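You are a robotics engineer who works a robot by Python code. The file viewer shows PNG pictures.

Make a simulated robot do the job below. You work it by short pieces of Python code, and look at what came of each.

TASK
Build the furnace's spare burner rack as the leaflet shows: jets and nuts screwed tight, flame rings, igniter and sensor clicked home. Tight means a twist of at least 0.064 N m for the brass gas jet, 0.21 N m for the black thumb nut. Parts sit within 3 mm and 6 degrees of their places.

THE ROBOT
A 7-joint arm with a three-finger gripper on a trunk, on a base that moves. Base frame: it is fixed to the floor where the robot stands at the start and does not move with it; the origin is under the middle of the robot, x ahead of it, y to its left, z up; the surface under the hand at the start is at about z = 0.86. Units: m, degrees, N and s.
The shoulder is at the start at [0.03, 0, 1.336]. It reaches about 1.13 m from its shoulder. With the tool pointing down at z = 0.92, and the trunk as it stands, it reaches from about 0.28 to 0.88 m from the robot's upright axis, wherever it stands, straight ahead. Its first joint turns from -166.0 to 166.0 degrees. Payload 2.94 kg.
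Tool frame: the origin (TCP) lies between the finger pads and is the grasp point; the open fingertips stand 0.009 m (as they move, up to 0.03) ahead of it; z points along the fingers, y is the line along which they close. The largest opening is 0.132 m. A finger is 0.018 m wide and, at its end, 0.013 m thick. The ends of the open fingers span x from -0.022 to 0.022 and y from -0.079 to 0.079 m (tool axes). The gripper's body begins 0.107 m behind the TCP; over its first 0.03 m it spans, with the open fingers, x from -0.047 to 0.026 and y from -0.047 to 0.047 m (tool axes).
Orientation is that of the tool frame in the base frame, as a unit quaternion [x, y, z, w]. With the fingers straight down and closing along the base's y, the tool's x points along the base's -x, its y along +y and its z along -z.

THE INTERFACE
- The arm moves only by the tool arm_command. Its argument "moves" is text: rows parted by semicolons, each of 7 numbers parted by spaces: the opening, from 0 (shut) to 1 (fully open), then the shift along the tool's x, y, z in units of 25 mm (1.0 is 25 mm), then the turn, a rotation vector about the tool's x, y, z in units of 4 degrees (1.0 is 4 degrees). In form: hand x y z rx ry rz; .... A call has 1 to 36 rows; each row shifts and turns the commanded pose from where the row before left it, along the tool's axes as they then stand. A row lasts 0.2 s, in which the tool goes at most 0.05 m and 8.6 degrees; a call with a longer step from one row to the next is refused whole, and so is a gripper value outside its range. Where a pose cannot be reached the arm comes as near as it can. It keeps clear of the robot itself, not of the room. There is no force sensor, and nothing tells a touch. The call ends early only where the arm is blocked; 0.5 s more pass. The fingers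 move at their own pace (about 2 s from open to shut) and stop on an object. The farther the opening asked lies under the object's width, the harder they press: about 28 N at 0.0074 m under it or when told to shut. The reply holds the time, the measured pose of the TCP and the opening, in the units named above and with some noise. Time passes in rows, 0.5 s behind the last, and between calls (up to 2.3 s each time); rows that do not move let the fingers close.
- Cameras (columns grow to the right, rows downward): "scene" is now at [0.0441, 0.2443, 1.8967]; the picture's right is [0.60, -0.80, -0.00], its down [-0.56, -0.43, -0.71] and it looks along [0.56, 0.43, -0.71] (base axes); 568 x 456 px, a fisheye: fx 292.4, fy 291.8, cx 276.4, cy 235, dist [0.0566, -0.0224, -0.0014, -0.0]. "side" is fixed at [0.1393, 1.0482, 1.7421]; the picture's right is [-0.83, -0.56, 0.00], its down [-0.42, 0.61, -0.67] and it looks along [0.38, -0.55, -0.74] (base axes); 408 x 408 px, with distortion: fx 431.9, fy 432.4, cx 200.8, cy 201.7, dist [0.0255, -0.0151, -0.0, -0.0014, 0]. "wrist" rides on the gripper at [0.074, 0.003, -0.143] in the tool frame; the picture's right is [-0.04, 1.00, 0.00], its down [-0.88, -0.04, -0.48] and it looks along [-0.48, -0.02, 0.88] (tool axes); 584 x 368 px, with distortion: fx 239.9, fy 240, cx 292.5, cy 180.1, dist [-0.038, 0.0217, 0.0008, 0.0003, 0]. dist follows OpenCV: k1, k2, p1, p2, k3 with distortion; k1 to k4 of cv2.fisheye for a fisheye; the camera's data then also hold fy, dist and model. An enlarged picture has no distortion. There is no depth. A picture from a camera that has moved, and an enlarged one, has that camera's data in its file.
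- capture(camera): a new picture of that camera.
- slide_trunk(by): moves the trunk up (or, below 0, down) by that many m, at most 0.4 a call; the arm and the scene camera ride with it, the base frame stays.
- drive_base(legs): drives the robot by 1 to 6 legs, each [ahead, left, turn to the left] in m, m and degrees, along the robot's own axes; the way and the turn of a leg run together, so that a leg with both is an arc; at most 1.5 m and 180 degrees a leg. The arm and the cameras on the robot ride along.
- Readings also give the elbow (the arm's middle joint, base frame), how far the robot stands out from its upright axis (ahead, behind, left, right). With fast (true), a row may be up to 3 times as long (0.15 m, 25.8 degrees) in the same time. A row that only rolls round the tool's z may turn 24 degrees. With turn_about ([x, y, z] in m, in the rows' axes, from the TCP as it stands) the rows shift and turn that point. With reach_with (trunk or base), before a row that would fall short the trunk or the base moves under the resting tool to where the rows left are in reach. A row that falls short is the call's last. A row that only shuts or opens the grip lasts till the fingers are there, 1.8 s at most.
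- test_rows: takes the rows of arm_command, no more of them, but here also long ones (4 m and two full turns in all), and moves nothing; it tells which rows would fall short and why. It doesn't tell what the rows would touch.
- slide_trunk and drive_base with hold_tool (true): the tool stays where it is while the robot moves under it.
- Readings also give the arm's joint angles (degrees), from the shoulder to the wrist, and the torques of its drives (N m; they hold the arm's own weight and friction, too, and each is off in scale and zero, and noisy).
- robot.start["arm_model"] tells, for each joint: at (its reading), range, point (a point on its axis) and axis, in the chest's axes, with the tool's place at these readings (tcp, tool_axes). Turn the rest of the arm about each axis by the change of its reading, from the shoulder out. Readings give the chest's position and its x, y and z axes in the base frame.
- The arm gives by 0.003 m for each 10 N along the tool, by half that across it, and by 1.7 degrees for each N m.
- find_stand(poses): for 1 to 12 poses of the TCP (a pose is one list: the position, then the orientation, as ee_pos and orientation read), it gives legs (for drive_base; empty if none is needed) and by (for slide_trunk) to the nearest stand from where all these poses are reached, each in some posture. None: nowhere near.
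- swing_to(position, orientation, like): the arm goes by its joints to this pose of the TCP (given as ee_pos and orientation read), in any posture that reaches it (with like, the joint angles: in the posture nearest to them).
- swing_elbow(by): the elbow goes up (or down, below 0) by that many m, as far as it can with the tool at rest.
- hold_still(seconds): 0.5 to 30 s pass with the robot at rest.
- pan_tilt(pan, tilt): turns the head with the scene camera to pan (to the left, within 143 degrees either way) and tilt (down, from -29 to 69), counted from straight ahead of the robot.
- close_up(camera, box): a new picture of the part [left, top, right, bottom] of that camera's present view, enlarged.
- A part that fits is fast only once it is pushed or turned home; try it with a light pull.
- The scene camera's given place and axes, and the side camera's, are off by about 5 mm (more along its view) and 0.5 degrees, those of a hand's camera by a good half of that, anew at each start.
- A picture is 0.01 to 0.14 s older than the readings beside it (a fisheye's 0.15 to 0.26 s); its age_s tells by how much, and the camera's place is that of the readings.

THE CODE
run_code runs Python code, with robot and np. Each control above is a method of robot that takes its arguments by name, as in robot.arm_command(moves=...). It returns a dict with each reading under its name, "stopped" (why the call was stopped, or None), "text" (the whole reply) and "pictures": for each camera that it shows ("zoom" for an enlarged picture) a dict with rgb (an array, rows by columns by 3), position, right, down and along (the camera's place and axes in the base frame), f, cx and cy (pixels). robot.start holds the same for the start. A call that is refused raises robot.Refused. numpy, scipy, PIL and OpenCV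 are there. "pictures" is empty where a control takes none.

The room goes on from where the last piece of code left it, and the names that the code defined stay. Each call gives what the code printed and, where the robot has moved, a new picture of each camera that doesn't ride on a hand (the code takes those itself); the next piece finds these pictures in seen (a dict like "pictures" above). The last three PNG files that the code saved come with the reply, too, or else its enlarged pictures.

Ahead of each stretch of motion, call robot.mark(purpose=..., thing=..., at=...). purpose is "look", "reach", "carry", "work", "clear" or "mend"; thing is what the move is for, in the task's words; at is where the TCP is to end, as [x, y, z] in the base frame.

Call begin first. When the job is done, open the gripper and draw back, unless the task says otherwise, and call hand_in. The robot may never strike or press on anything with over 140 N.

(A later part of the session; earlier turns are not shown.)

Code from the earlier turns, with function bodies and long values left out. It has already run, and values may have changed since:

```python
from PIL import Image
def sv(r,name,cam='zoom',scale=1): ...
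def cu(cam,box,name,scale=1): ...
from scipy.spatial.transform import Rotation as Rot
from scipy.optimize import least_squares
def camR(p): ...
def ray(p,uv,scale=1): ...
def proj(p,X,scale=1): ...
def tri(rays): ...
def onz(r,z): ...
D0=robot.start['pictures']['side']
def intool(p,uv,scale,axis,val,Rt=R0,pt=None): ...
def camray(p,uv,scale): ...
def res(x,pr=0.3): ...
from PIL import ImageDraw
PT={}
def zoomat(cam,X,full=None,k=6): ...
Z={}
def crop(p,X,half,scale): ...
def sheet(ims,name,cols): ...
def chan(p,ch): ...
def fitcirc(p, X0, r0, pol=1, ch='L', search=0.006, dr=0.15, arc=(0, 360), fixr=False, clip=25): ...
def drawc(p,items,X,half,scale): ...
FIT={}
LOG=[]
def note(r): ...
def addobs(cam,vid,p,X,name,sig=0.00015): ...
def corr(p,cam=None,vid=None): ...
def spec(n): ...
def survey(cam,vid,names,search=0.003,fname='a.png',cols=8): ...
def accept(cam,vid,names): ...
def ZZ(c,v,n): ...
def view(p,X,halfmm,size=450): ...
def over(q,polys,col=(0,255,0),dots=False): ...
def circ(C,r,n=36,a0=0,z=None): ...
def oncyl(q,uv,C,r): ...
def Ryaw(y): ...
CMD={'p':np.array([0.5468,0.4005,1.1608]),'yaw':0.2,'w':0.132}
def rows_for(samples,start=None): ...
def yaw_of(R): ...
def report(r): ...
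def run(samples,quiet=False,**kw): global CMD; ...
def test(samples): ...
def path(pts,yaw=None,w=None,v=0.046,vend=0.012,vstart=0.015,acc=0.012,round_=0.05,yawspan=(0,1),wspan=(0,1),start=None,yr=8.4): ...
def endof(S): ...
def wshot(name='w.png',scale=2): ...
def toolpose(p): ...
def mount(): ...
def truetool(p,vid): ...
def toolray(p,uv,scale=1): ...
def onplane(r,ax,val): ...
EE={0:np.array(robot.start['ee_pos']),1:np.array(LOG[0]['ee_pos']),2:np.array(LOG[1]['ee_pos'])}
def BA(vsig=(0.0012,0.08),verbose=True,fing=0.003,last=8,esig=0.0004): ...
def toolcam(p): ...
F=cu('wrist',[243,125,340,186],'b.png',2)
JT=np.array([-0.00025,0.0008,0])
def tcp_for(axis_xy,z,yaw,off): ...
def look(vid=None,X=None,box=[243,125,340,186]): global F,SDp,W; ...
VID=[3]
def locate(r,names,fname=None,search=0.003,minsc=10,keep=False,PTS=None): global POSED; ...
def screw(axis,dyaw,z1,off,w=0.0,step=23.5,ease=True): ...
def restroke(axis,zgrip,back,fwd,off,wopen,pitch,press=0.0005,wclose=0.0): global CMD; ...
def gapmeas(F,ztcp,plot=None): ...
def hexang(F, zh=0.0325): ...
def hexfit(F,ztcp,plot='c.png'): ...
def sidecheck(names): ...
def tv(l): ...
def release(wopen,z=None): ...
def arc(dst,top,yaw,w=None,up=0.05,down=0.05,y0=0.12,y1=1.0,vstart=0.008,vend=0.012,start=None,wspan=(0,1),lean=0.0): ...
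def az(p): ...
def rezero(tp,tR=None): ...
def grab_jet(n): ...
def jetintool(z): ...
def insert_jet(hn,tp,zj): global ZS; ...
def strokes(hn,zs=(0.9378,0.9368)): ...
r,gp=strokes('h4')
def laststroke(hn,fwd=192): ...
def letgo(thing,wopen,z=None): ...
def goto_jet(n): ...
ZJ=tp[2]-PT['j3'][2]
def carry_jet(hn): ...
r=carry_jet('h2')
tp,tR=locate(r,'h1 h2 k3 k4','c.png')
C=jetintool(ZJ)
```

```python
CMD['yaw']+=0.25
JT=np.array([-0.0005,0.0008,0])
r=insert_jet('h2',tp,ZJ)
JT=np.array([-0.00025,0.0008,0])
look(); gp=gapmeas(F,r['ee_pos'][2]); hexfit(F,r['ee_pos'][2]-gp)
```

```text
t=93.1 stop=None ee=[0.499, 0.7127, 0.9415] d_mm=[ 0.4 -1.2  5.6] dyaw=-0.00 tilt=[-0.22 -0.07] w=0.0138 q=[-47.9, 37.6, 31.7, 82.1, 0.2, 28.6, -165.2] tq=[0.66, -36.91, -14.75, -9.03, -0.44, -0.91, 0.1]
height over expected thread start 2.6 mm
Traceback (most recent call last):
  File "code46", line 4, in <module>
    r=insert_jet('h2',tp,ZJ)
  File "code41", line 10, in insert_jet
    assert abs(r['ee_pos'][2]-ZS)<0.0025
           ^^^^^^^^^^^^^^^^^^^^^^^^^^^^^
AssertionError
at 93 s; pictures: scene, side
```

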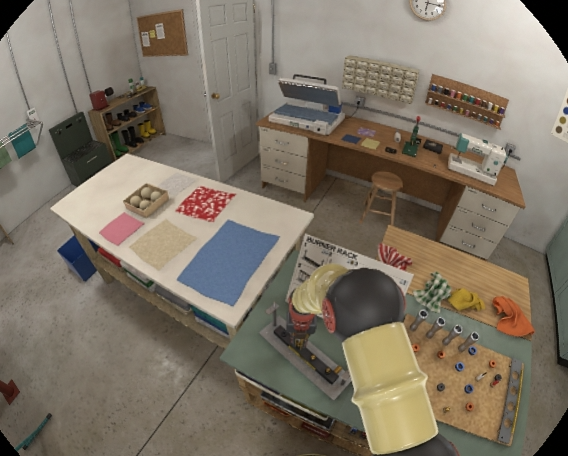

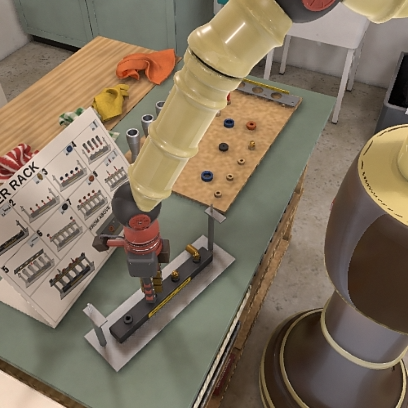

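```python
r=LOG[-1]
tp,tR=locate(r,'h1 k3 k4','c.png')
look(X=PT['h2']); C=jetintool(ZJ); gapmeas(F,tp[2])
print('jet tip world - hole',(tp+tR@np.r_[C[:2],0.041]-PT['h2'])*1000)
```

```text
locate ['h1', 'k3'] tcp [0.4989 0.7139 0.9393] -ee [-0.14  1.23 -2.25] yaw 213.10 tilt [-0.08 -0.03] res [0.11 0.16]
jet orifice in tool [-0.61  0.78 14.67] 1.06 58
hex edge 5.04 boss edges 8.52 9.92  gap mm 3.60 (outer edge: 3.57)
jet tip world - hole [ 0.069  -0.0012 -4.0007]
at 93 s; pictures: c.png, b.png, a.png
```

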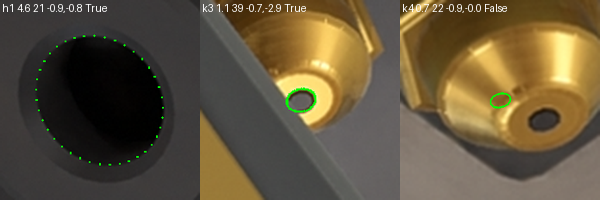

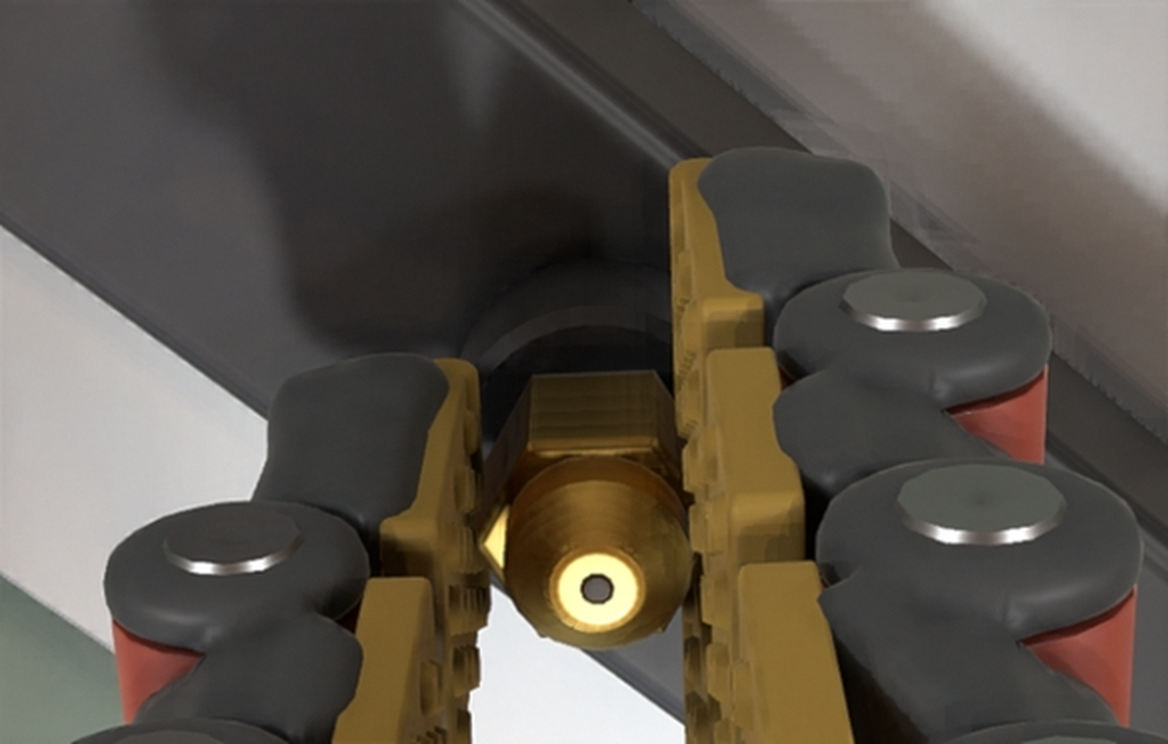

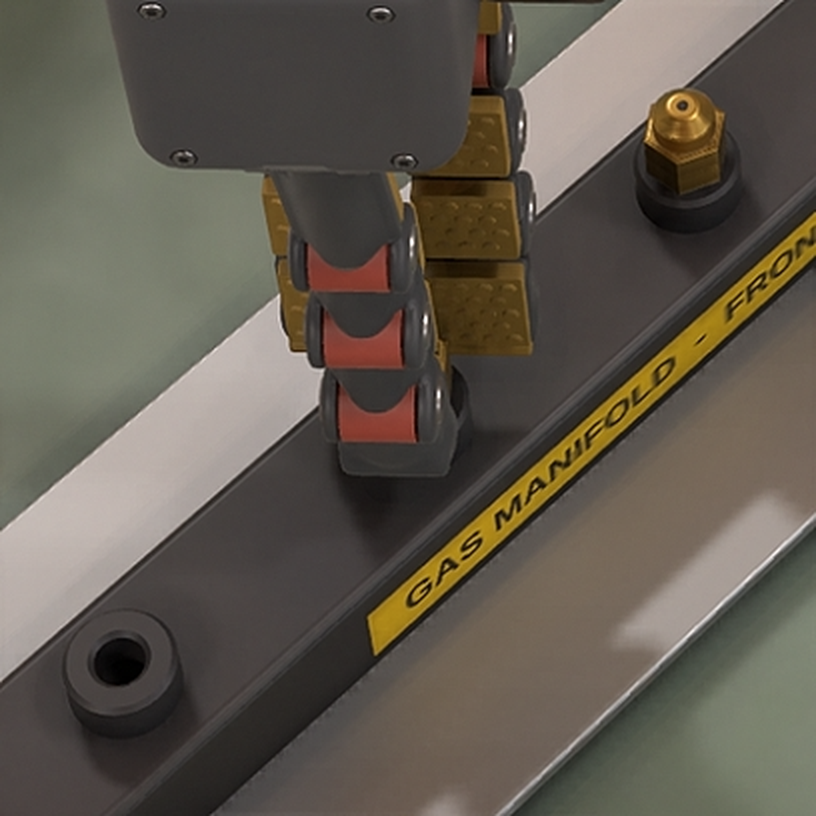

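```python
import inspect
JT=np.array([-0.00025,0.0008,0])
S=screw(PT['h2'],-330,ZS-0.0038,JT)
robot.mark(purpose='work',thing='brass gas jet',at=S[-1][0].tolist())
r=run(S); look(); gp=gapmeas(F,r['ee_pos'][2]); hexfit(F,r['ee_pos'][2]-gp)
assert gp<0.0031
r,gp=strokes('h2')
```

```text
t=96.6 stop=None ee=[0.498, 0.7131, 0.9379] d_mm=[-0.1 -0.4  2.8] dyaw=-0.00 tilt=[-0.06  0.1 ] w=0.0134 q=[-48.0, 36.9, 33.3, 81.0, 0.3, 28.6, 164.6] tq=[-1.18, -38.44, -15.35, -11.13, -0.12, -1.42, -0.08]
hex edge 5.88 boss edges 8.84 10.28  gap mm 2.34 (outer edge: 2.42)
hex in tool -0.9 deg, in room 4.2, centre [-0.18  0.75] cost 0.022
t=104.6 stop=None ee=[0.4994, 0.7131, 0.9366] d_mm=[ 1.3 -0.4  0.3] dyaw=-0.42 tilt=[-0.39 -0.24] w=0.0141 q=[-47.9, 37.2, 32.9, 81.3, 0.4, 28.6, 164.9] tq=[-0.81, -40.73, -17.46, -10.43, -0.38, -0.52, -0.02]
hex edge 5.86 boss edges 8.52 9.96  gap mm 1.60 (outer edge: 1.66)
hex in tool -0.8 deg, in room 4.0, centre [-0.49  0.72] cost 0.021
t=112.9 stop=None ee=[0.4981, 0.7132, 0.935] d_mm=[ 0.  -0.3 -0.3] dyaw=-0.06 tilt=[-0.35 -0.08] w=0.0138 q=[-47.9, 38.1, 31.2, 82.7, 0.4, 27.9, 164.5] tq=[-1.36, -44.76, -18.21, -11.33, -0.12, -0.7, -0.14]
hex edge 6.64 boss edges 8.94 10.36  gap mm 0.73 (outer edge: 0.75)
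hex in tool -0.3 deg, in room 3.5, centre [-0.07  0.75] cost 0.020
at 113 s; pictures: scene, side, b.png
```

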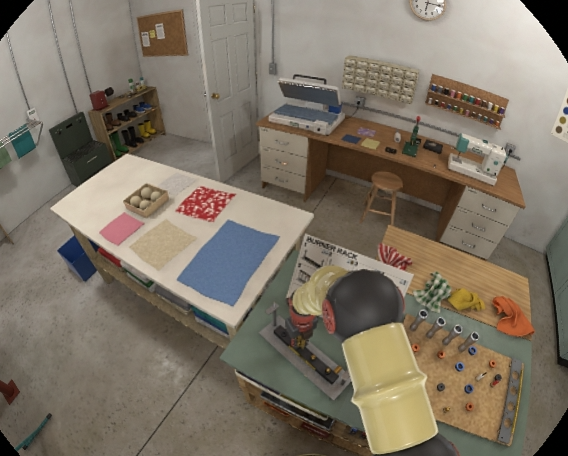

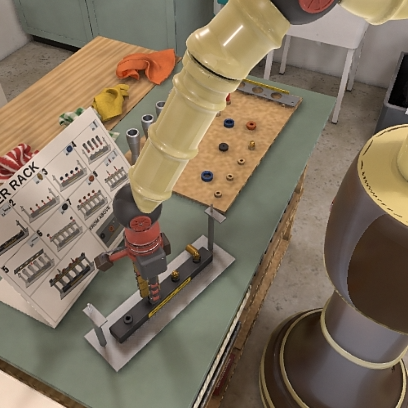

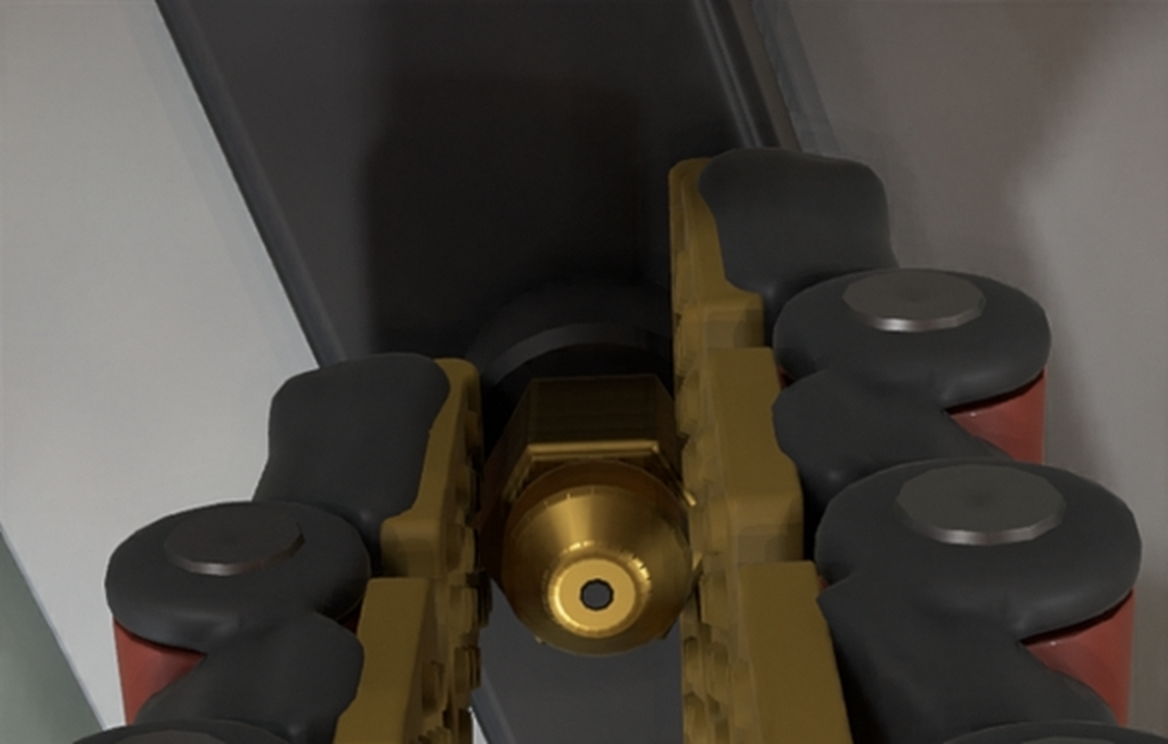

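```python
r,a=laststroke('h2')
```

```text
t=120.0 stop=None ee=[0.4985, 0.7108, 0.9331] d_mm=[ 0.2 -1.4 -2.2] dyaw=0.15 tilt=[-0.12 -0.11] w=0.0139 q=[-47.9, 37.6, 32.1, 82.2, 0.0, 28.0, 56.6] tq=[-2.87, -40.65, -15.8, -8.22, 0.2, 0.11, 0.11]
hex in tool 18.2 deg, in room 33.1, centre [0.43 0.39] cost 0.496
at 120 s; pictures: scene, side, b.png
```

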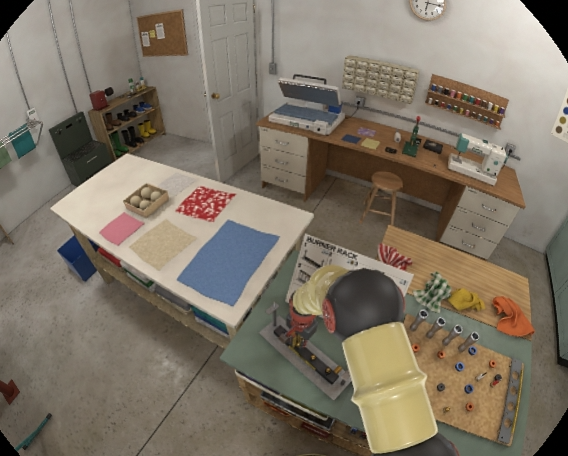

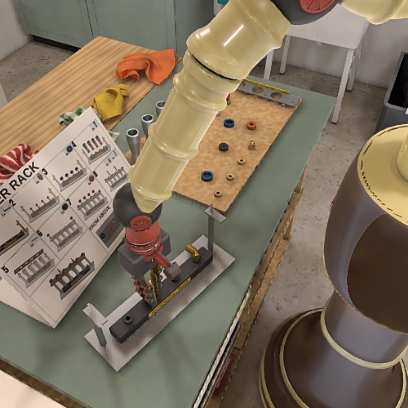

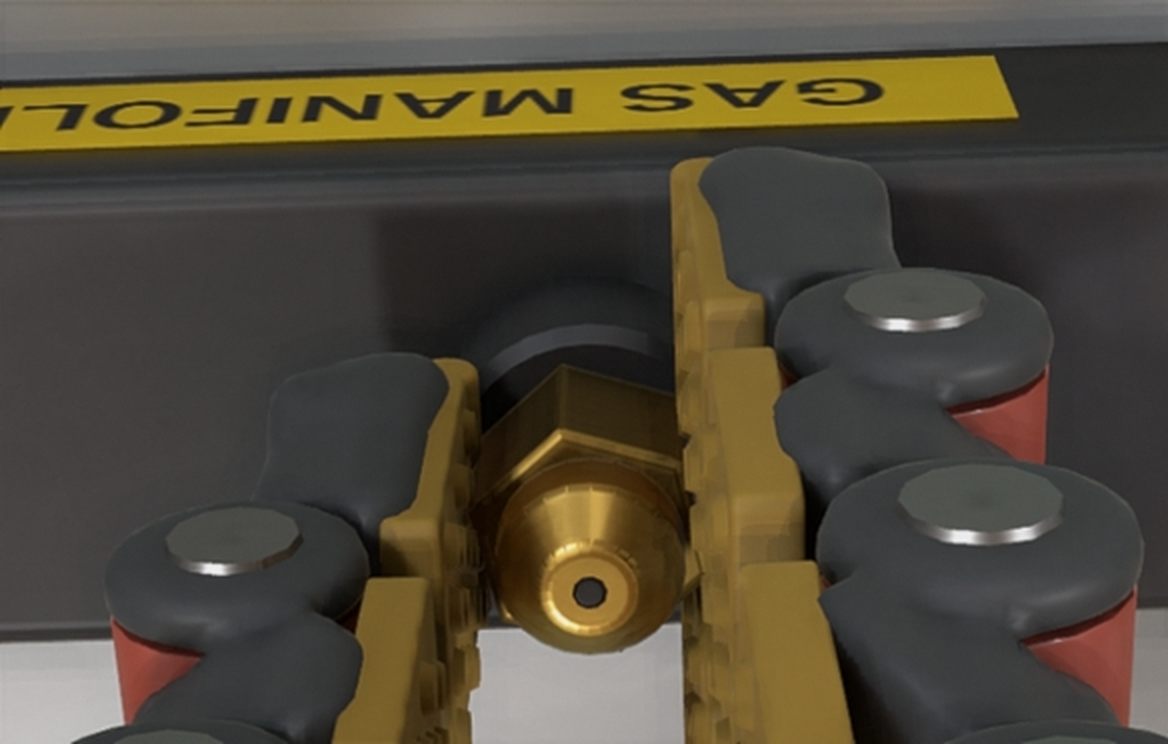

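```python
def locate(r,names,fname=None,search=0.0035,minsc=10,keep=False,free=True):
    full=robot.capture(camera='wrist')['pictures']['wrist']; full['cam']='wrist'
    t,Rm=mount(); q=corr(full); Rt0=camR(q)@Rm.T; pe=np.array(r['ee_pos']); pc=q['position']-Rt0@t
    p0_=(0.45*pe+0.2*pc+0.35*CMD['p']) if free else (0.7*pe+0.3*pc)
    def posed(p,pt,Rt):
        z=dict(p); R=Rt@Rm; z.update(npos=np.array(p.get('npos',p['position'])),nR=p.get('nR',camR(p)),position=pt+Rt@t,right=R[:,0],down=R[:,1],along=R[:,2]); return z
    fq=posed(full,p0_,Rt0); ob=[]; ims=[]; VID[0]+=1; vid=VID[0]
    for n in names.split():
        if ((PT[n]-fq['position'])@camR(fq))[2]<0.04: continue
        p=zoomat('wrist',PT[n],fq)
        if p is None: continue
        p=posed(p,p0_,Rt0); r0,pol,ch=spec(n)
        C,rr,sc=fitcirc(p,PT[n],r0,pol,ch,search=search,dr=0.04)
        ok=sc>minsc and abs(rr/r0-1)<0.05+0.00005/r0 and np.linalg.norm(C-PT[n])<search*1.3
        half=int(max(0.008,r0*1.5)*p['f']/np.linalg.norm(C-p['position'])); im=drawc(p,[(C,rr)],C,half,max(1,int(150/half))).resize((200,200),Image.LANCZOS); d=(C-PT[n])*1000
        ImageDraw.Draw(im).text((2,2),f'{n} {rr*1000:.1f} {sc:.0f} {d[0]:.1f},{d[1]:.1f} {ok}',fill=(255,255,255)); ims.append(im)
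        Z[('wrist',vid,n)]=p; FIT[('wrist',vid,n)]=(C,rr,sc)
        if ok:
            c=camR(p).T@(C-p['position']); ob.append((n,c/np.linalg.norm(c)))
            if keep: addobs('wrist',vid,p,C,n,0.00012); EE[vid]=pe
    if fname and ims: sheet(ims,fname,min(6,len(ims)))
    def pose(x): return p0_+x[:3],Rot.from_rotvec(x[3:]).as_matrix()@Rt0
    def f(x):
        pt,Rt=pose(x); out=[x[:3]/0.0008,x[3:]/np.radians(0.08)]
        for n,d in ob:
            c=(Rt@Rm).T@(PT[n]-pt-Rt@t); out.append(np.cross(c,d)/0.00012)
        return np.concatenate(out)
    s=least_squares(f,np.zeros(6),loss='soft_l1',f_scale=2,x_scale=1e-3); pt,Rt=pose(s.x)
    print('locate',[n for n,_ in ob],'tcp',pt,'-cmd',((pt-CMD['p'])*1000).round(2),'dyaw %.2f'%((yaw_of(Rt)-CMD['yaw']+180)%360-180),'tilt',np.degrees(Rt[:2,2]).round(2),'res',(np.linalg.norm(s.fun[6:].reshape(-1,3),axis=1)*0.12).round(2))
    global POSED; POSED=lambda p: posed(p,pt,Rt)
    return pt,Rt
r=goto_jet('j4')
tp,tR=locate(r,'j4 o3 b2 b3 n1 n2 o4 ps1 pA','c.png',keep=True)
rezero(tp)
r=grab_jet('j4')
look()
tp,tR=locate(r,'o3 b2 b3 n2 o4 ps1 pA'); ZJ=tp[2]-PT['j4'][2]; C=jetintool(ZJ)
```

```text
t=126.8 stop=None ee=[0.5847, 0.1271, 0.9575] d_mm=[1.1 0.5 2.5] dyaw=0.11 tilt=[ 0.01 -0.16] w=0.0276 q=[16.3, 25.1, 38.9, 95.2, -0.1, 20.6, -111.7] tq=[-0.84, -36.47, -15.24, -8.28, -0.15, -0.22, 0.0]
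locate ['j4', 'o3', 'b2', 'b3', 'n1'] tcp [0.5847 0.1269 0.9566] -cmd [1.03 0.26 1.65] dyaw 0.19 tilt [-0.07 -0.14] res [0.05 0.08 0.04 0.   0.08]
t=129.6 stop=None ee=[0.5841, 0.1254, 0.9121] d_mm=[ 0.5 -1.2  0.6] dyaw=0.11 tilt=[-0.08 -0.08] w=0.0139 q=[16.4, 30.1, 40.4, 92.0, -0.1, 17.2, -111.8] tq=[0.27, -37.16, -14.14, -6.52, -0.02, -0.24, -0.06]
locate ['o3', 'b2', 'b3'] tcp [0.5842 0.1262 0.9109] -cmd [ 0.59 -0.44 -0.65] dyaw 0.25 tilt [-0.01 -0.14] res [0.04 0.05 0.03]
jet orifice in tool [-0.3   0.74 13.65] 1.06 37
at 130 s; pictures: scene, side, c.png, b.png
```

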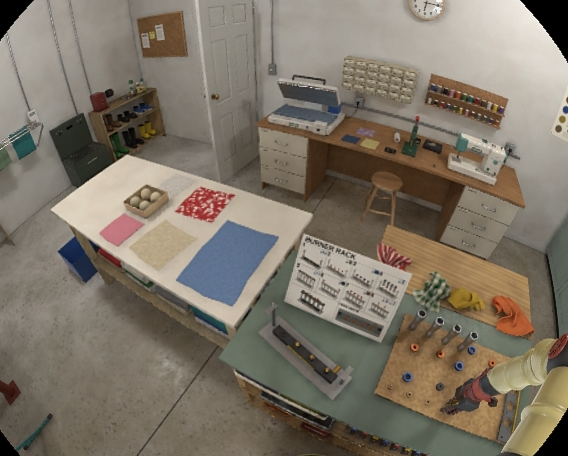

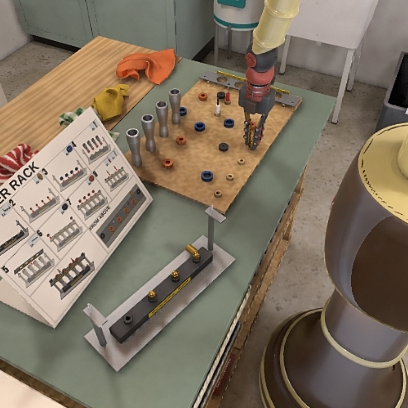

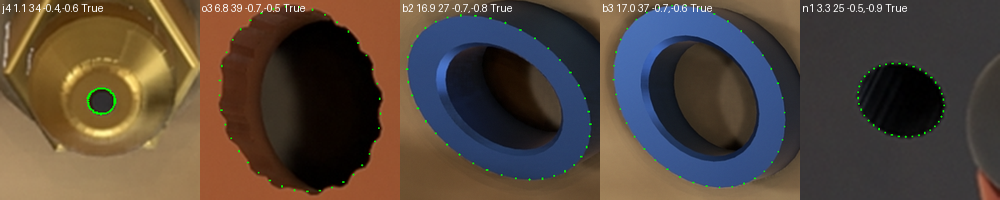

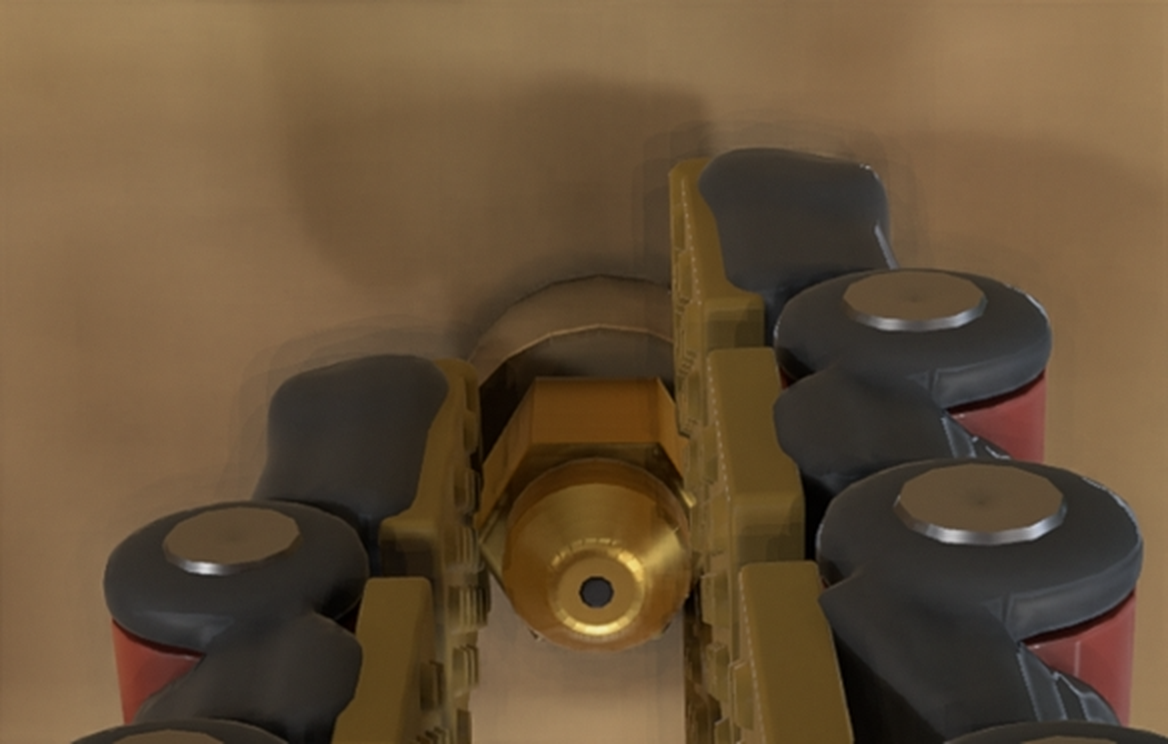

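```python
PT['k2']=PT['h2']+[0,0,0.019]
r=carry_jet('h1')
tp,tR=locate(r,'h1 k2 k3 k4','c.png')
look(); C=jetintool(ZJ)
print('jet tip world - hole',(tp+tR@np.r_[C[:2],0.041]-PT['h1'])*1000)
```

```text
t=134.6 stop=None ee=[0.5076, 0.7841, 0.9665] d_mm=[-1.5  1.2 -0.5] dyaw=0.03 tilt=[ 0.04 -0.11] w=0.0139 q=[-51.6, 41.7, 26.9, 75.0, -0.3, 36.2, -164.5] tq=[-0.23, -46.79, -17.02, -12.67, -0.08, -0.18, 0.1]
locate ['h1', 'k3', 'k4'] tcp [0.5077 0.7834 0.9655] -cmd [-1.41  0.5  -1.5 ] dyaw -0.00 tilt [ 0.18 -0.09] res [0.06 0.06 0.04]
jet orifice in tool [-0.29  0.77 13.65] 1.06 57
jet tip world - hole [-1.3253  0.4385 22.2298]
at 135 s; pictures: scene, side, c.png, b.png
```

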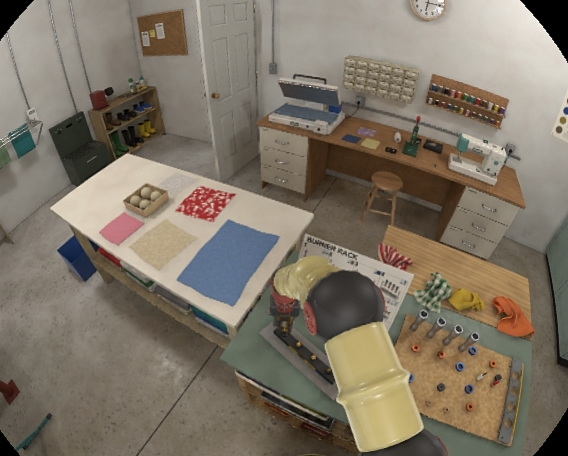

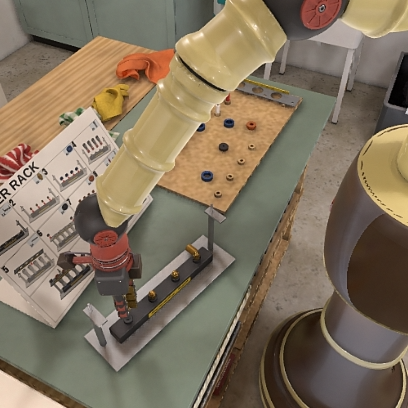

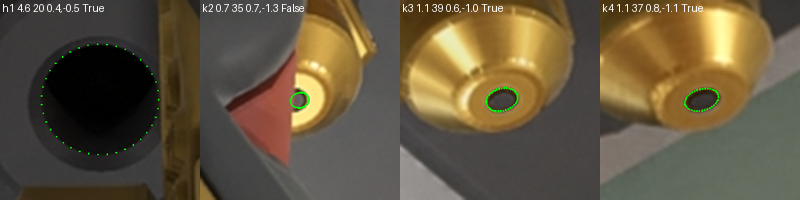

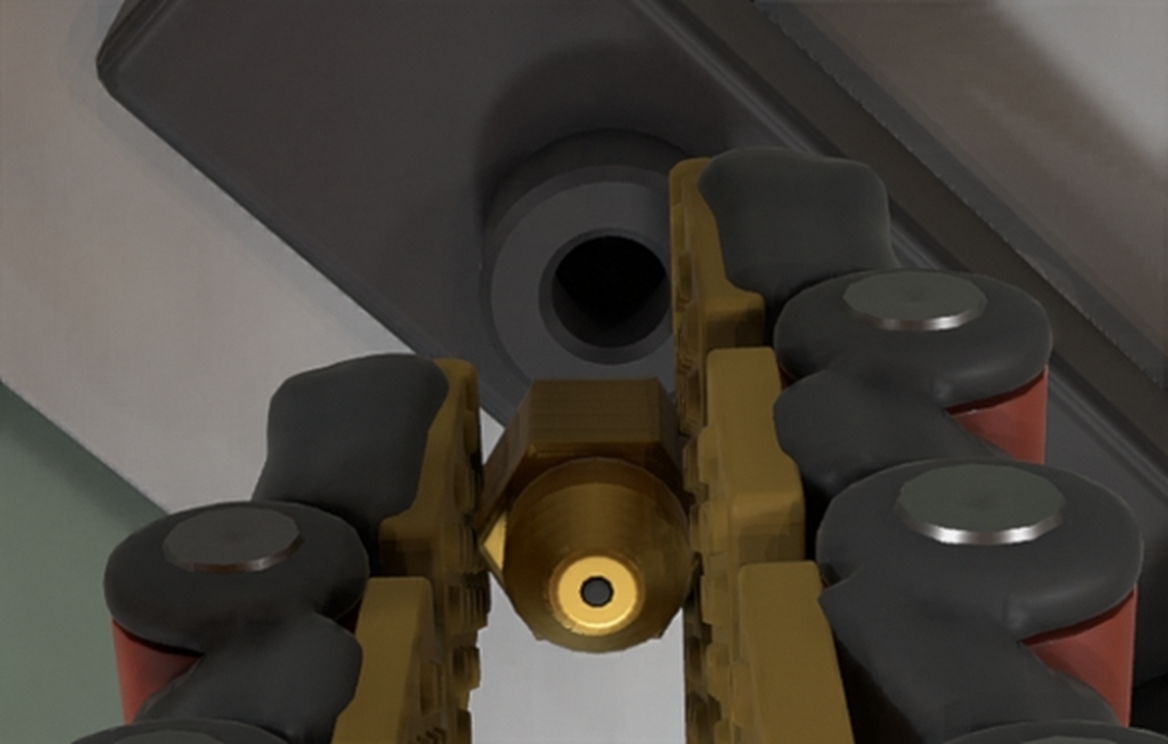

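```python
rezero(tp); y=CMD['yaw']; ZS=0.9392-(0.015-ZJ)
g=tcp_for(PT['h1'],ZS-0.003,y,JT)
S=path([[g[0],g[1],0.953],g],vend=0.003,vstart=0.006,acc=0.003,v=0.01,round_=0.006)
robot.mark(purpose='carry',thing='brass gas jet',at=g.tolist())
r=run(S); look(); gp=gapmeas(F,ZS)
assert 0.003<gp<0.0043
S=screw(PT['h1'],-330,ZS-0.0038,JT)
robot.mark(purpose='work',thing='brass gas jet',at=S[-1][0].tolist())
r=run(S); look(); gp=gapmeas(F,ZS-0.001); hexfit(F,ZS-0.001-gp)
assert gp<0.0031
r,gp=strokes('h1')
```

```text
t=135.9 stop=None ee=[0.5098, 0.7829, 0.9391] d_mm=[ 0.7 -0.   4.3] dyaw=0.03 tilt=[0. 0.] w=0.0139 q=[-51.4, 44.5, 27.3, 73.3, -0.2, 34.6, -164.7] tq=[-0.25, -39.82, -15.43, -8.99, -0.4, -0.18, 0.05]
hex edge 5.36 boss edges 8.88 10.30  gap mm 3.68 (outer edge: 3.70)
t=139.6 stop=None ee=[0.5087, 0.7818, 0.939] d_mm=[-0.  -0.9  5. ] dyaw=0.15 tilt=[-0.19 -0.13] w=0.0138 q=[-51.3, 45.1, 26.6, 73.5, 0.4, 34.8, 164.6] tq=[1.52, -40.16, -15.69, -9.95, -0.34, -1.31, -0.03]
hex edge 6.04 boss edges 9.06 10.48  gap mm 2.48 (outer edge: 2.50)
hex in tool 0.1 deg, in room 6.2, centre [0.08 0.82] cost 0.025
t=147.7 stop=None ee=[0.5083, 0.7829, 0.9368] d_mm=[-0.4  0.2  0.5] dyaw=-0.00 tilt=[0.03 0.16] w=0.0142 q=[-51.4, 44.6, 27.0, 73.9, 0.1, 34.0, 165.0] tq=[-1.61, -46.44, -16.72, -12.02, -0.09, -0.24, 0.03]
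hex edge 5.48 boss edges 8.18 9.58  gap mm 1.69 (outer edge: 1.65)
hex in tool -1.7 deg, in room 8.0, centre [-0.83  0.76] cost 0.007
t=156.3 stop=None ee=[0.5083, 0.7818, 0.9362] d_mm=[-0.4 -0.9  0.9] dyaw=0.09 tilt=[-0.19 -0.13] w=0.0135 q=[-51.3, 43.7, 29.3, 72.0, 0.3, 34.8, 164.7] tq=[1.35, -47.5, -18.21, -10.81, -0.26, -0.11, 0.0]
hex edge 6.42 boss edges 8.74 10.16  gap mm 0.78 (outer edge: 0.80)
hex in tool -1.6 deg, in room 7.9, centre [-0.28  0.74] cost 0.009
at 156 s; pictures: scene, side, b.png
```

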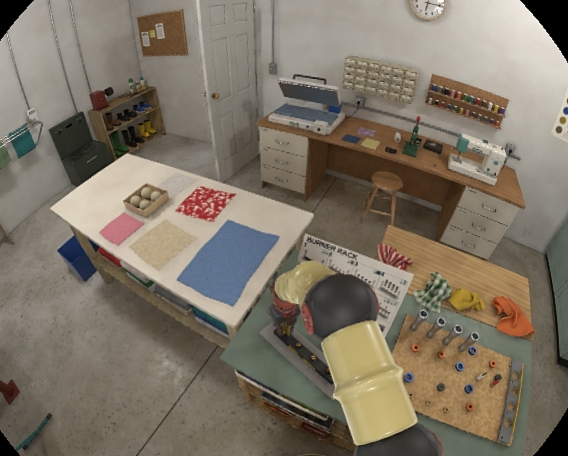

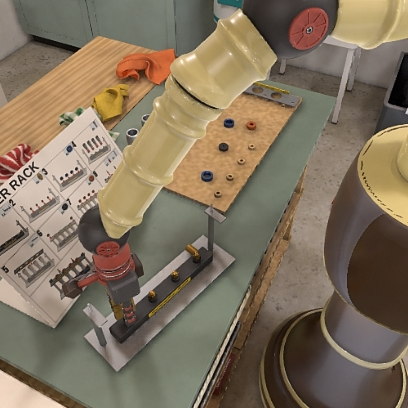

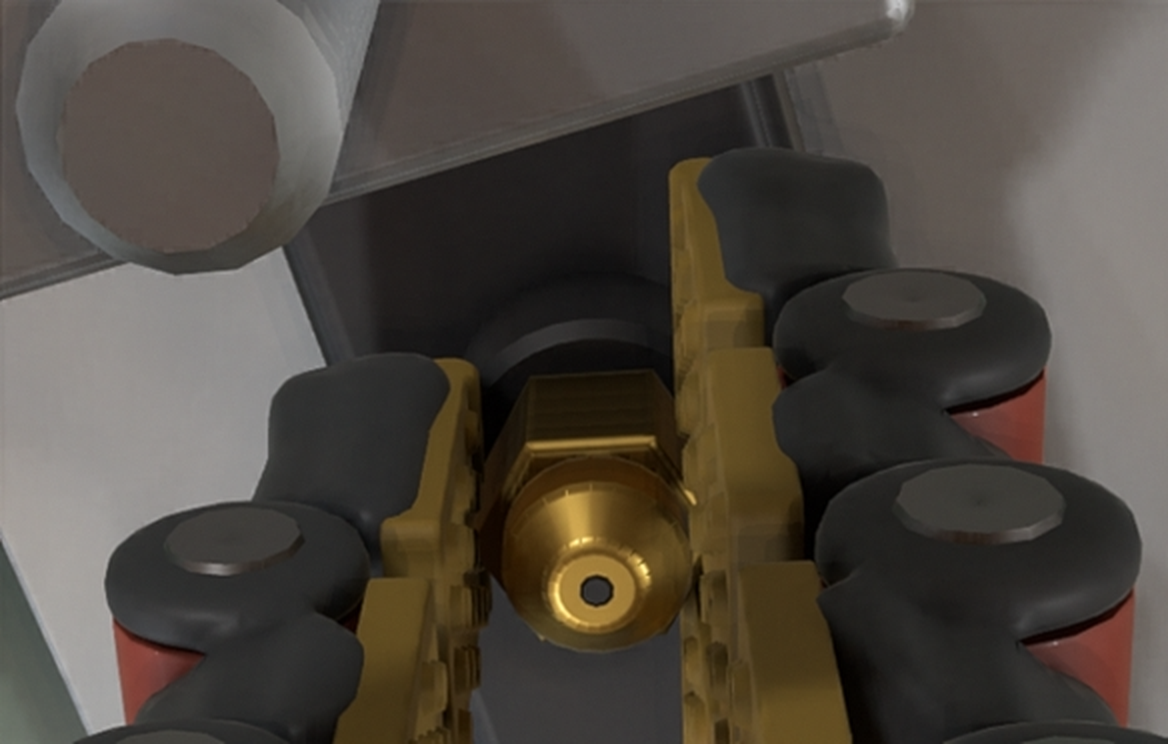

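```python
r,a=laststroke('h1')
s=BA(esig=0.0009,last=4)
for n in 'h1 h2 h3 h4 b1 b2 b3 b4 t1 t2 t3 t4 o1 o2 o3 o4 n1 n2 pA pB ps1 ps2'.split(): print(n,PT[n])
ks=[k for k in Z if k[2] in('b2','b3') and k[0]=='wrist']; print(ks)
V3=[view(ZZ(*k),PT[k[2]]-[0,0,.005],26) for k in [('side',0,'b1'),('side',0,'b2'),('wrist',0,'b3'),('wrist',1,'b1'),('scene',1,'b1'),('scene',1,'b3')]]
sheet([Image.fromarray(q['rgb']) for q in V3],'a.png',3)
```

```text
t=163.5 stop=None ee=[0.5096, 0.781, 0.9356] d_mm=[ 0.6 -0.3  0.3] dyaw=0.51 tilt=[0.01 0.23] w=0.0139 q=[-51.2, 42.8, 30.7, 71.6, 0.2, 34.3, 56.4] tq=[0.19, -44.5, -16.81, -9.2, -0.4, 0.38, 0.08]
hex in tool 19.9 deg, in room 34.4, centre [-0.35  0.19] cost 0.011
scene [2.2118 3.6406 6.4465] [-0.0927 -0.1201  0.3586] rms 0.082
side [-2.6572  0.4416 -1.3173] [0.1017 0.0779 0.0236] rms 0.088
wrist [ 2.0399 -4.4819 -4.9961] [ 0.243  -0.0317 -0.4003] rms 0.045
('wrist', 3) [-1.73  0.68  0.03] [-0.011 -0.014 -0.015] [ 0.17 -0.42 -1.3 ]
('wrist', 11) [-0.92  1.45  0.91] [-0.016 -0.054  0.141] [-0.1  -0.98 -0.14]
('wrist', 14) [-1.31  1.9  -0.9 ] [-0.044  0.008 -0.03 ] [ 0.63 -0.18 -0.8 ]
('wrist', 18) [-0.28  2.   -0.33] [-0.014  0.02  -0.063] [-0.42 -0.78 -0.83]
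wrist in tool [ 0.0797  0.0043 -0.1453] finger res [-0.06 -0.2   0.11  0.05  0.22 -0.1   0.14  0.21  0.22 -0.01  0.49  0.14]
big []
h1 [0.5098 0.7817 0.902 ]
h2 [0.499  0.7126 0.902 ]
h3 [0.4883 0.6434 0.902 ]
h4 [0.4776 0.5742 0.902 ]
b1 [0.624  0.3105 0.8809]
b2 [0.769  0.1353 0.8808]
b3 [0.7012 0.0673 0.8808]
b4 [0.8654 0.1021 0.8808]
t1 [0.83   0.3756 0.9832]
t2 [0.837  0.3009 0.9832]
t3 [0.8443 0.2263 0.9832]
t4 [0.8514 0.1517 0.9832]
o1 [0.7457 0.3348 0.8851]
o2 [0.7749 0.2283 0.8851]
o3 [0.6332 0.0415 0.8851]
o4 [ 0.8507 -0.0034  0.8851]
n1 [0.6505 0.1806 0.8842]
n2 [ 0.8036 -0.0463  0.8842]
pA [ 0.5796 -0.143   0.881 ]
pB [ 0.9142 -0.1114  0.881 ]
ps1 [ 0.6769 -0.1298  0.881 ]
ps2 [ 0.8163 -0.1167  0.881 ]
[('wrist', 0, 'b2'), ('wrist', 0, 'b3'), ('wrist', 1, 'b2'), ('wrist', 1, 'b3'), ('wrist', 14, 'b2'), ('wrist', 15, 'b2'), ('wrist', 18, 'b2'), ('wrist', 18, 'b3'), ('wrist', 19, 'b2'), ('wrist', 19, 'b3')]
at 164 s; pictures: scene, side, b.png, a.png
```

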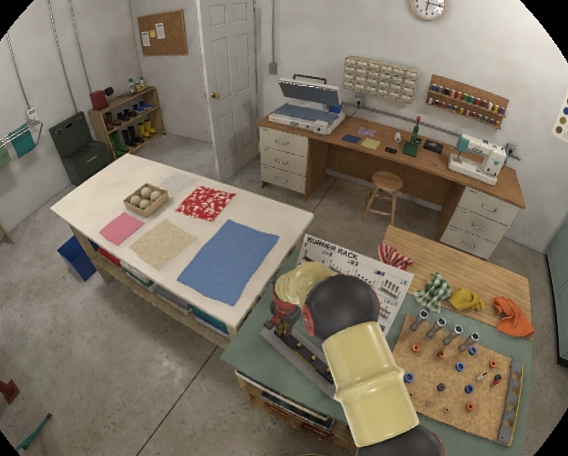

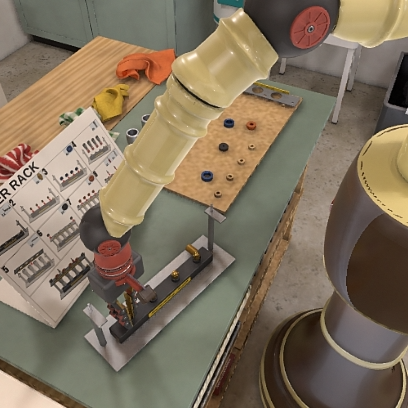

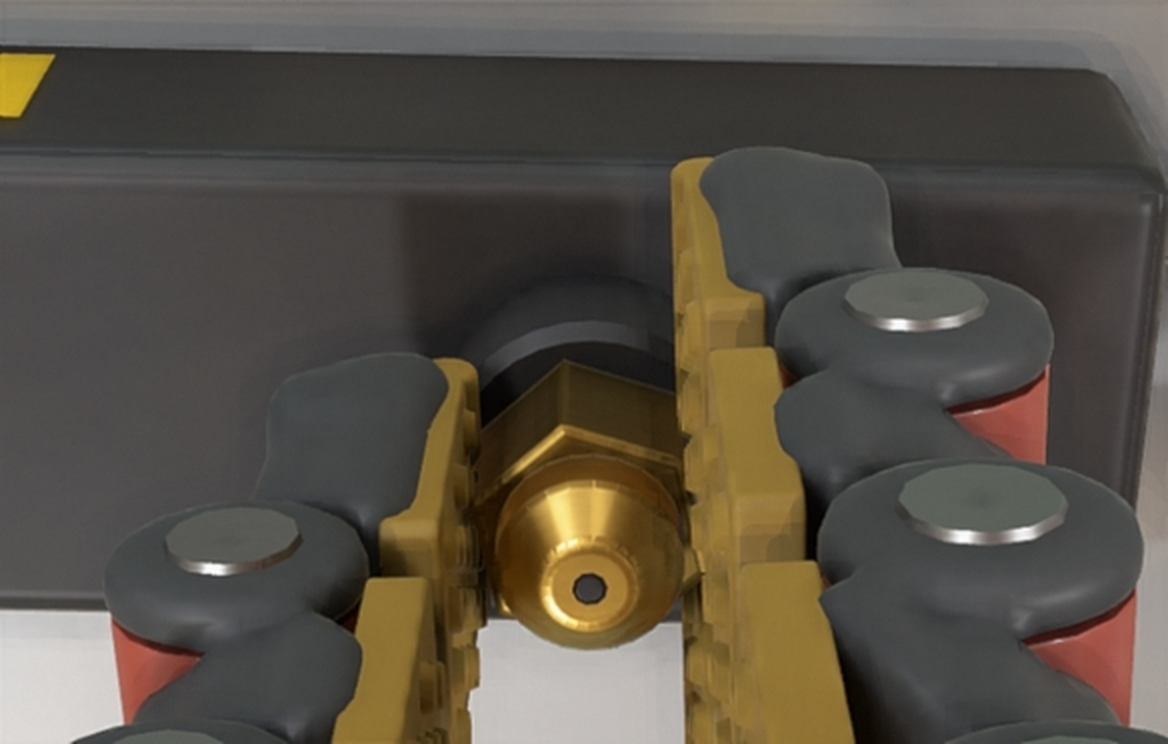

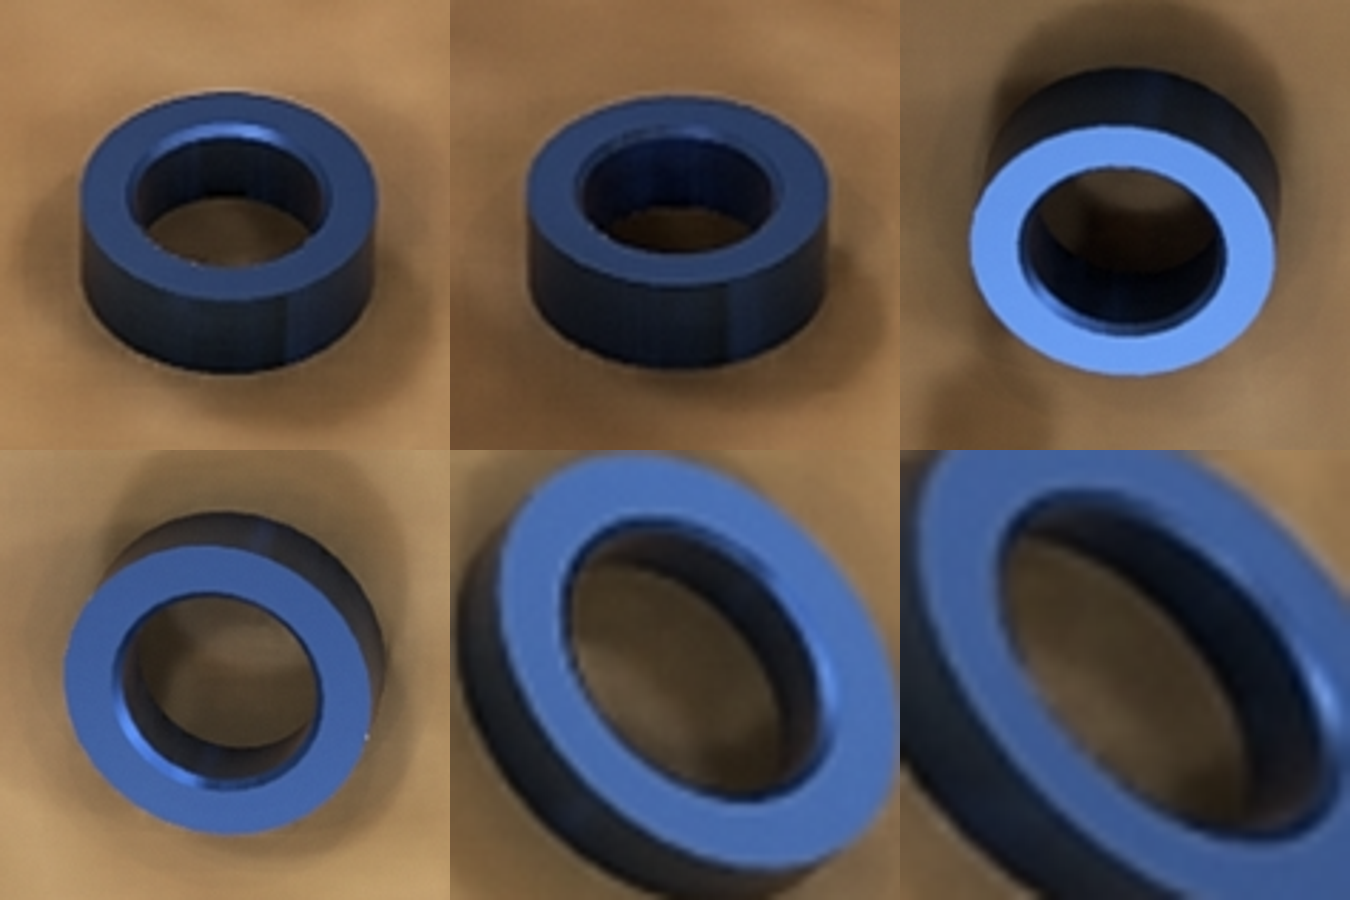

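```python
for i in (2,3,4): PT[f'k{i}']=PT[f'h{i}']+[0,0,0.019]
PT['k1']=PT['h1']+[0,0,0.019]
B=PT['b1']
print('ring top/bottom',oncyl(V3[0],(229,299),B,0.017),oncyl(V3[0],(229,375),B,0.017))
print('ring ID',np.linalg.norm(onz(ray(V3[3],(122,240)),.8798)-onz(ray(V3[3],(319,240)),.8798)),np.linalg.norm(onz(ray(V3[3],(111,238)),.8808)-onz(ray(V3[3],(324,238)),.8808)))
pT=corr(zoomat('side',PT['t3']-[0,0,.055],corr(D0,'side')))
pT=ZZ('side',0,'t3')
VT=view(pT,PT['t3']-[0,0,.057],58,900)
VO=view(ZZ('side',0,'o1'),PT['o1']-[0,0,.008],24,450); VN1=view(ZZ('side',0,'n1'),PT['n1']-[0,0,.008],24,450)
S_=Image.new('RGB',(1350,900)); S_.paste(Image.fromarray(VT['rgb']),(0,0)); S_.paste(Image.fromarray(VO['rgb']),(900,0)); S_.paste(Image.fromarray(VN1['rgb']),(900,450)); S_.save('a.png')
```

```text
ring top/bottom [0.6145 0.3246 0.8813] [0.6143 0.3245 0.8692]
ring ID 0.021928839738615966 0.02364870379463722
at 164 s; pictures: a.png
```

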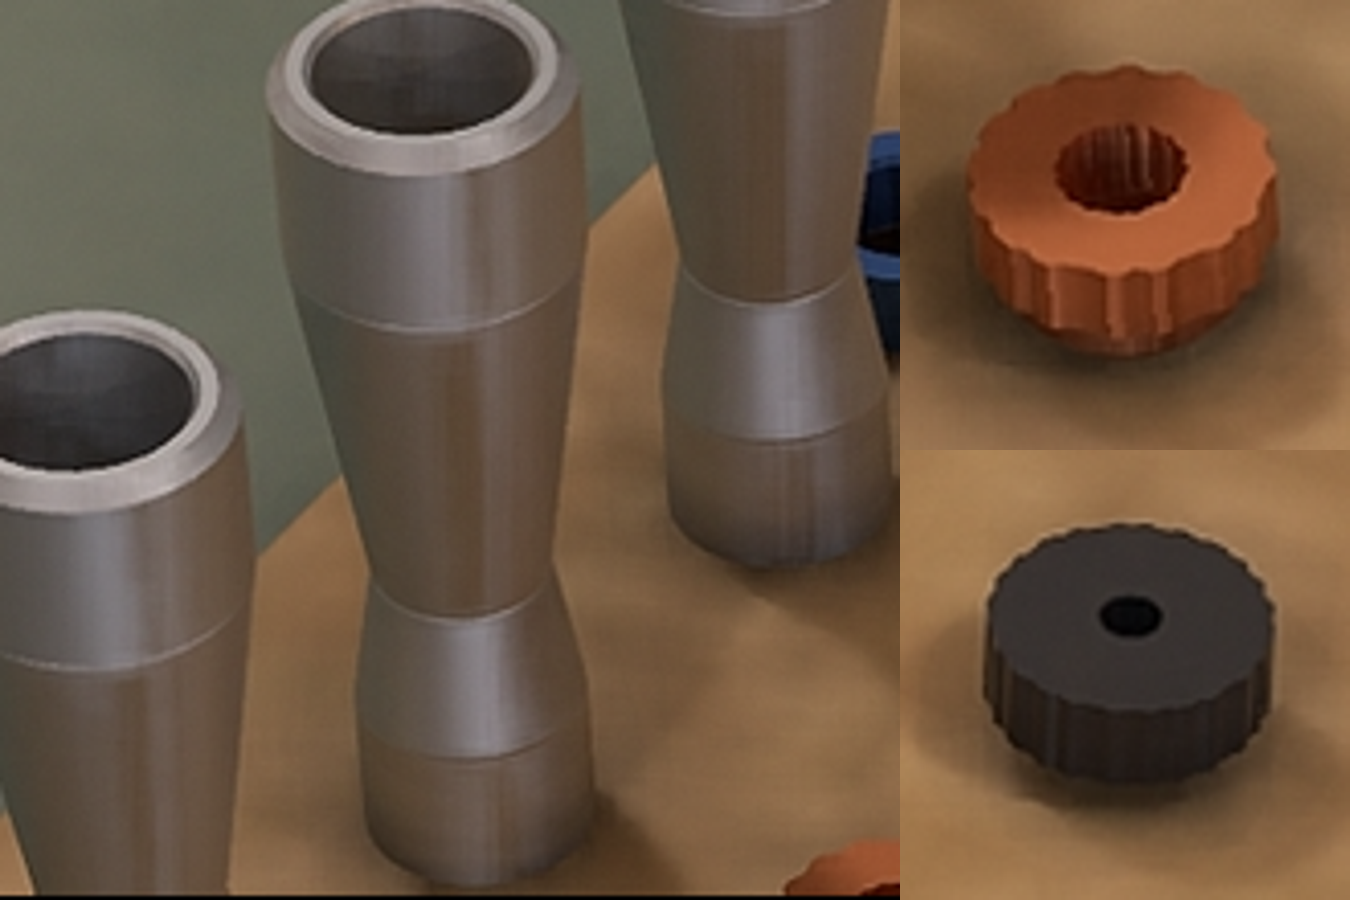

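```python
def silh(q,uv,C):
    o,d=ray(q,uv); t=-(d[:2]@(o[:2]-C[:2]))/(d[:2]@d[:2]); X=o+t*d
    return np.linalg.norm(X[:2]-C[:2]),X[2]
T=PT['t3']
for l,rr_,f_,n in [((267,95),(580,82),(428,174),'top cyl start'),((284,252),(588,228),(440,331),'top cyl end'),((371,565),(552,555),(463,618),'waist'),((357,690),(589,678),(475,757),'foot cyl top'),((365,810),(595,800),(478,884),'bottom')]:
    a=silh(VT,l,T);b=silh(VT,rr_,T); rad=(a[0]+b[0])/2
    print(n,round(rad*1e3,2),oncyl(VT,f_,T,rad)[2].round(4))
print('top face',silh(VT,(287,72),T),silh(VT,(558,62),T),oncyl(VT,(425,145),T,0.0157)[2],'bore',silh(VT,(311,72),T),silh(VT,(533,65),T))
O=PT['o1']
print('flame ring r',silh(VO,(69,185),O),silh(VO,(379,185),O),'top',oncyl(VO,(233,272),O,0.0165)[2],'flange bottom',oncyl(VO,(230,337),O,0.0165)[2],'spigot bottom',[oncyl(VO,(226,356),O,rr_)[2].round(4) for rr_ in(0.011,0.012,0.0125)])
N=PT['n1']
print('nut r',silh(VN1,(84,165),N),silh(VN1,(375,165),N),'top',oncyl(VN1,(232,260),N,0.0155)[2],'bottom',oncyl(VN1,(232,334),N,0.0155)[2])
ims=[Image.fromarray(view(corr(zoomat('side',PT[n],corr(D0,'side'))),PT[n]-[0,0,.008],26)['rgb']) for n in ['k3','k4']]
ims+=[Image.fromarray(view(ZZ('side',0,n),PT[n]-[0,0,.008],22)['rgb']) for n in ['o4','n2']]
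ims+=[Image.fromarray(view(ZZ('wrist',1,n),PT[n]-[0,0,.005],24)['rgb']) for n in ['o3','n2']]
sheet(ims,'a.png',3)
```

```text
top cyl start 18.96 0.9817
top cyl end 18.71 0.9585
waist 11.43 0.9091
foot cyl top 14.8 0.8896
bottom 14.82 0.8691
top face (np.float64(0.016057926183108872), np.float64(0.9844148280281648)) (np.float64(0.016704538286069114), np.float64(0.9834206854900881)) 0.9835784593198331 bore (np.float64(0.013172787479589733), np.float64(0.9841439594381984)) (np.float64(0.013658433708396237), np.float64(0.9831545796761652))
flame ring r (np.float64(0.015762781787945303), np.float64(0.8845691438323673)) (np.float64(0.01625222271935861), np.float64(0.8815821702374899)) top 0.8858266705928711 flange bottom 0.8767436221726614 spigot bottom [np.float64(0.8689), np.float64(0.8698), np.float64(0.8703)]
nut r (np.float64(0.015126198731477162), np.float64(0.8836668756222297)) (np.float64(0.014901448326114734), np.float64(0.8854478318640631)) top 0.8848887600075491 bottom 0.8748665620198803
at 164 s; pictures: a.png
```

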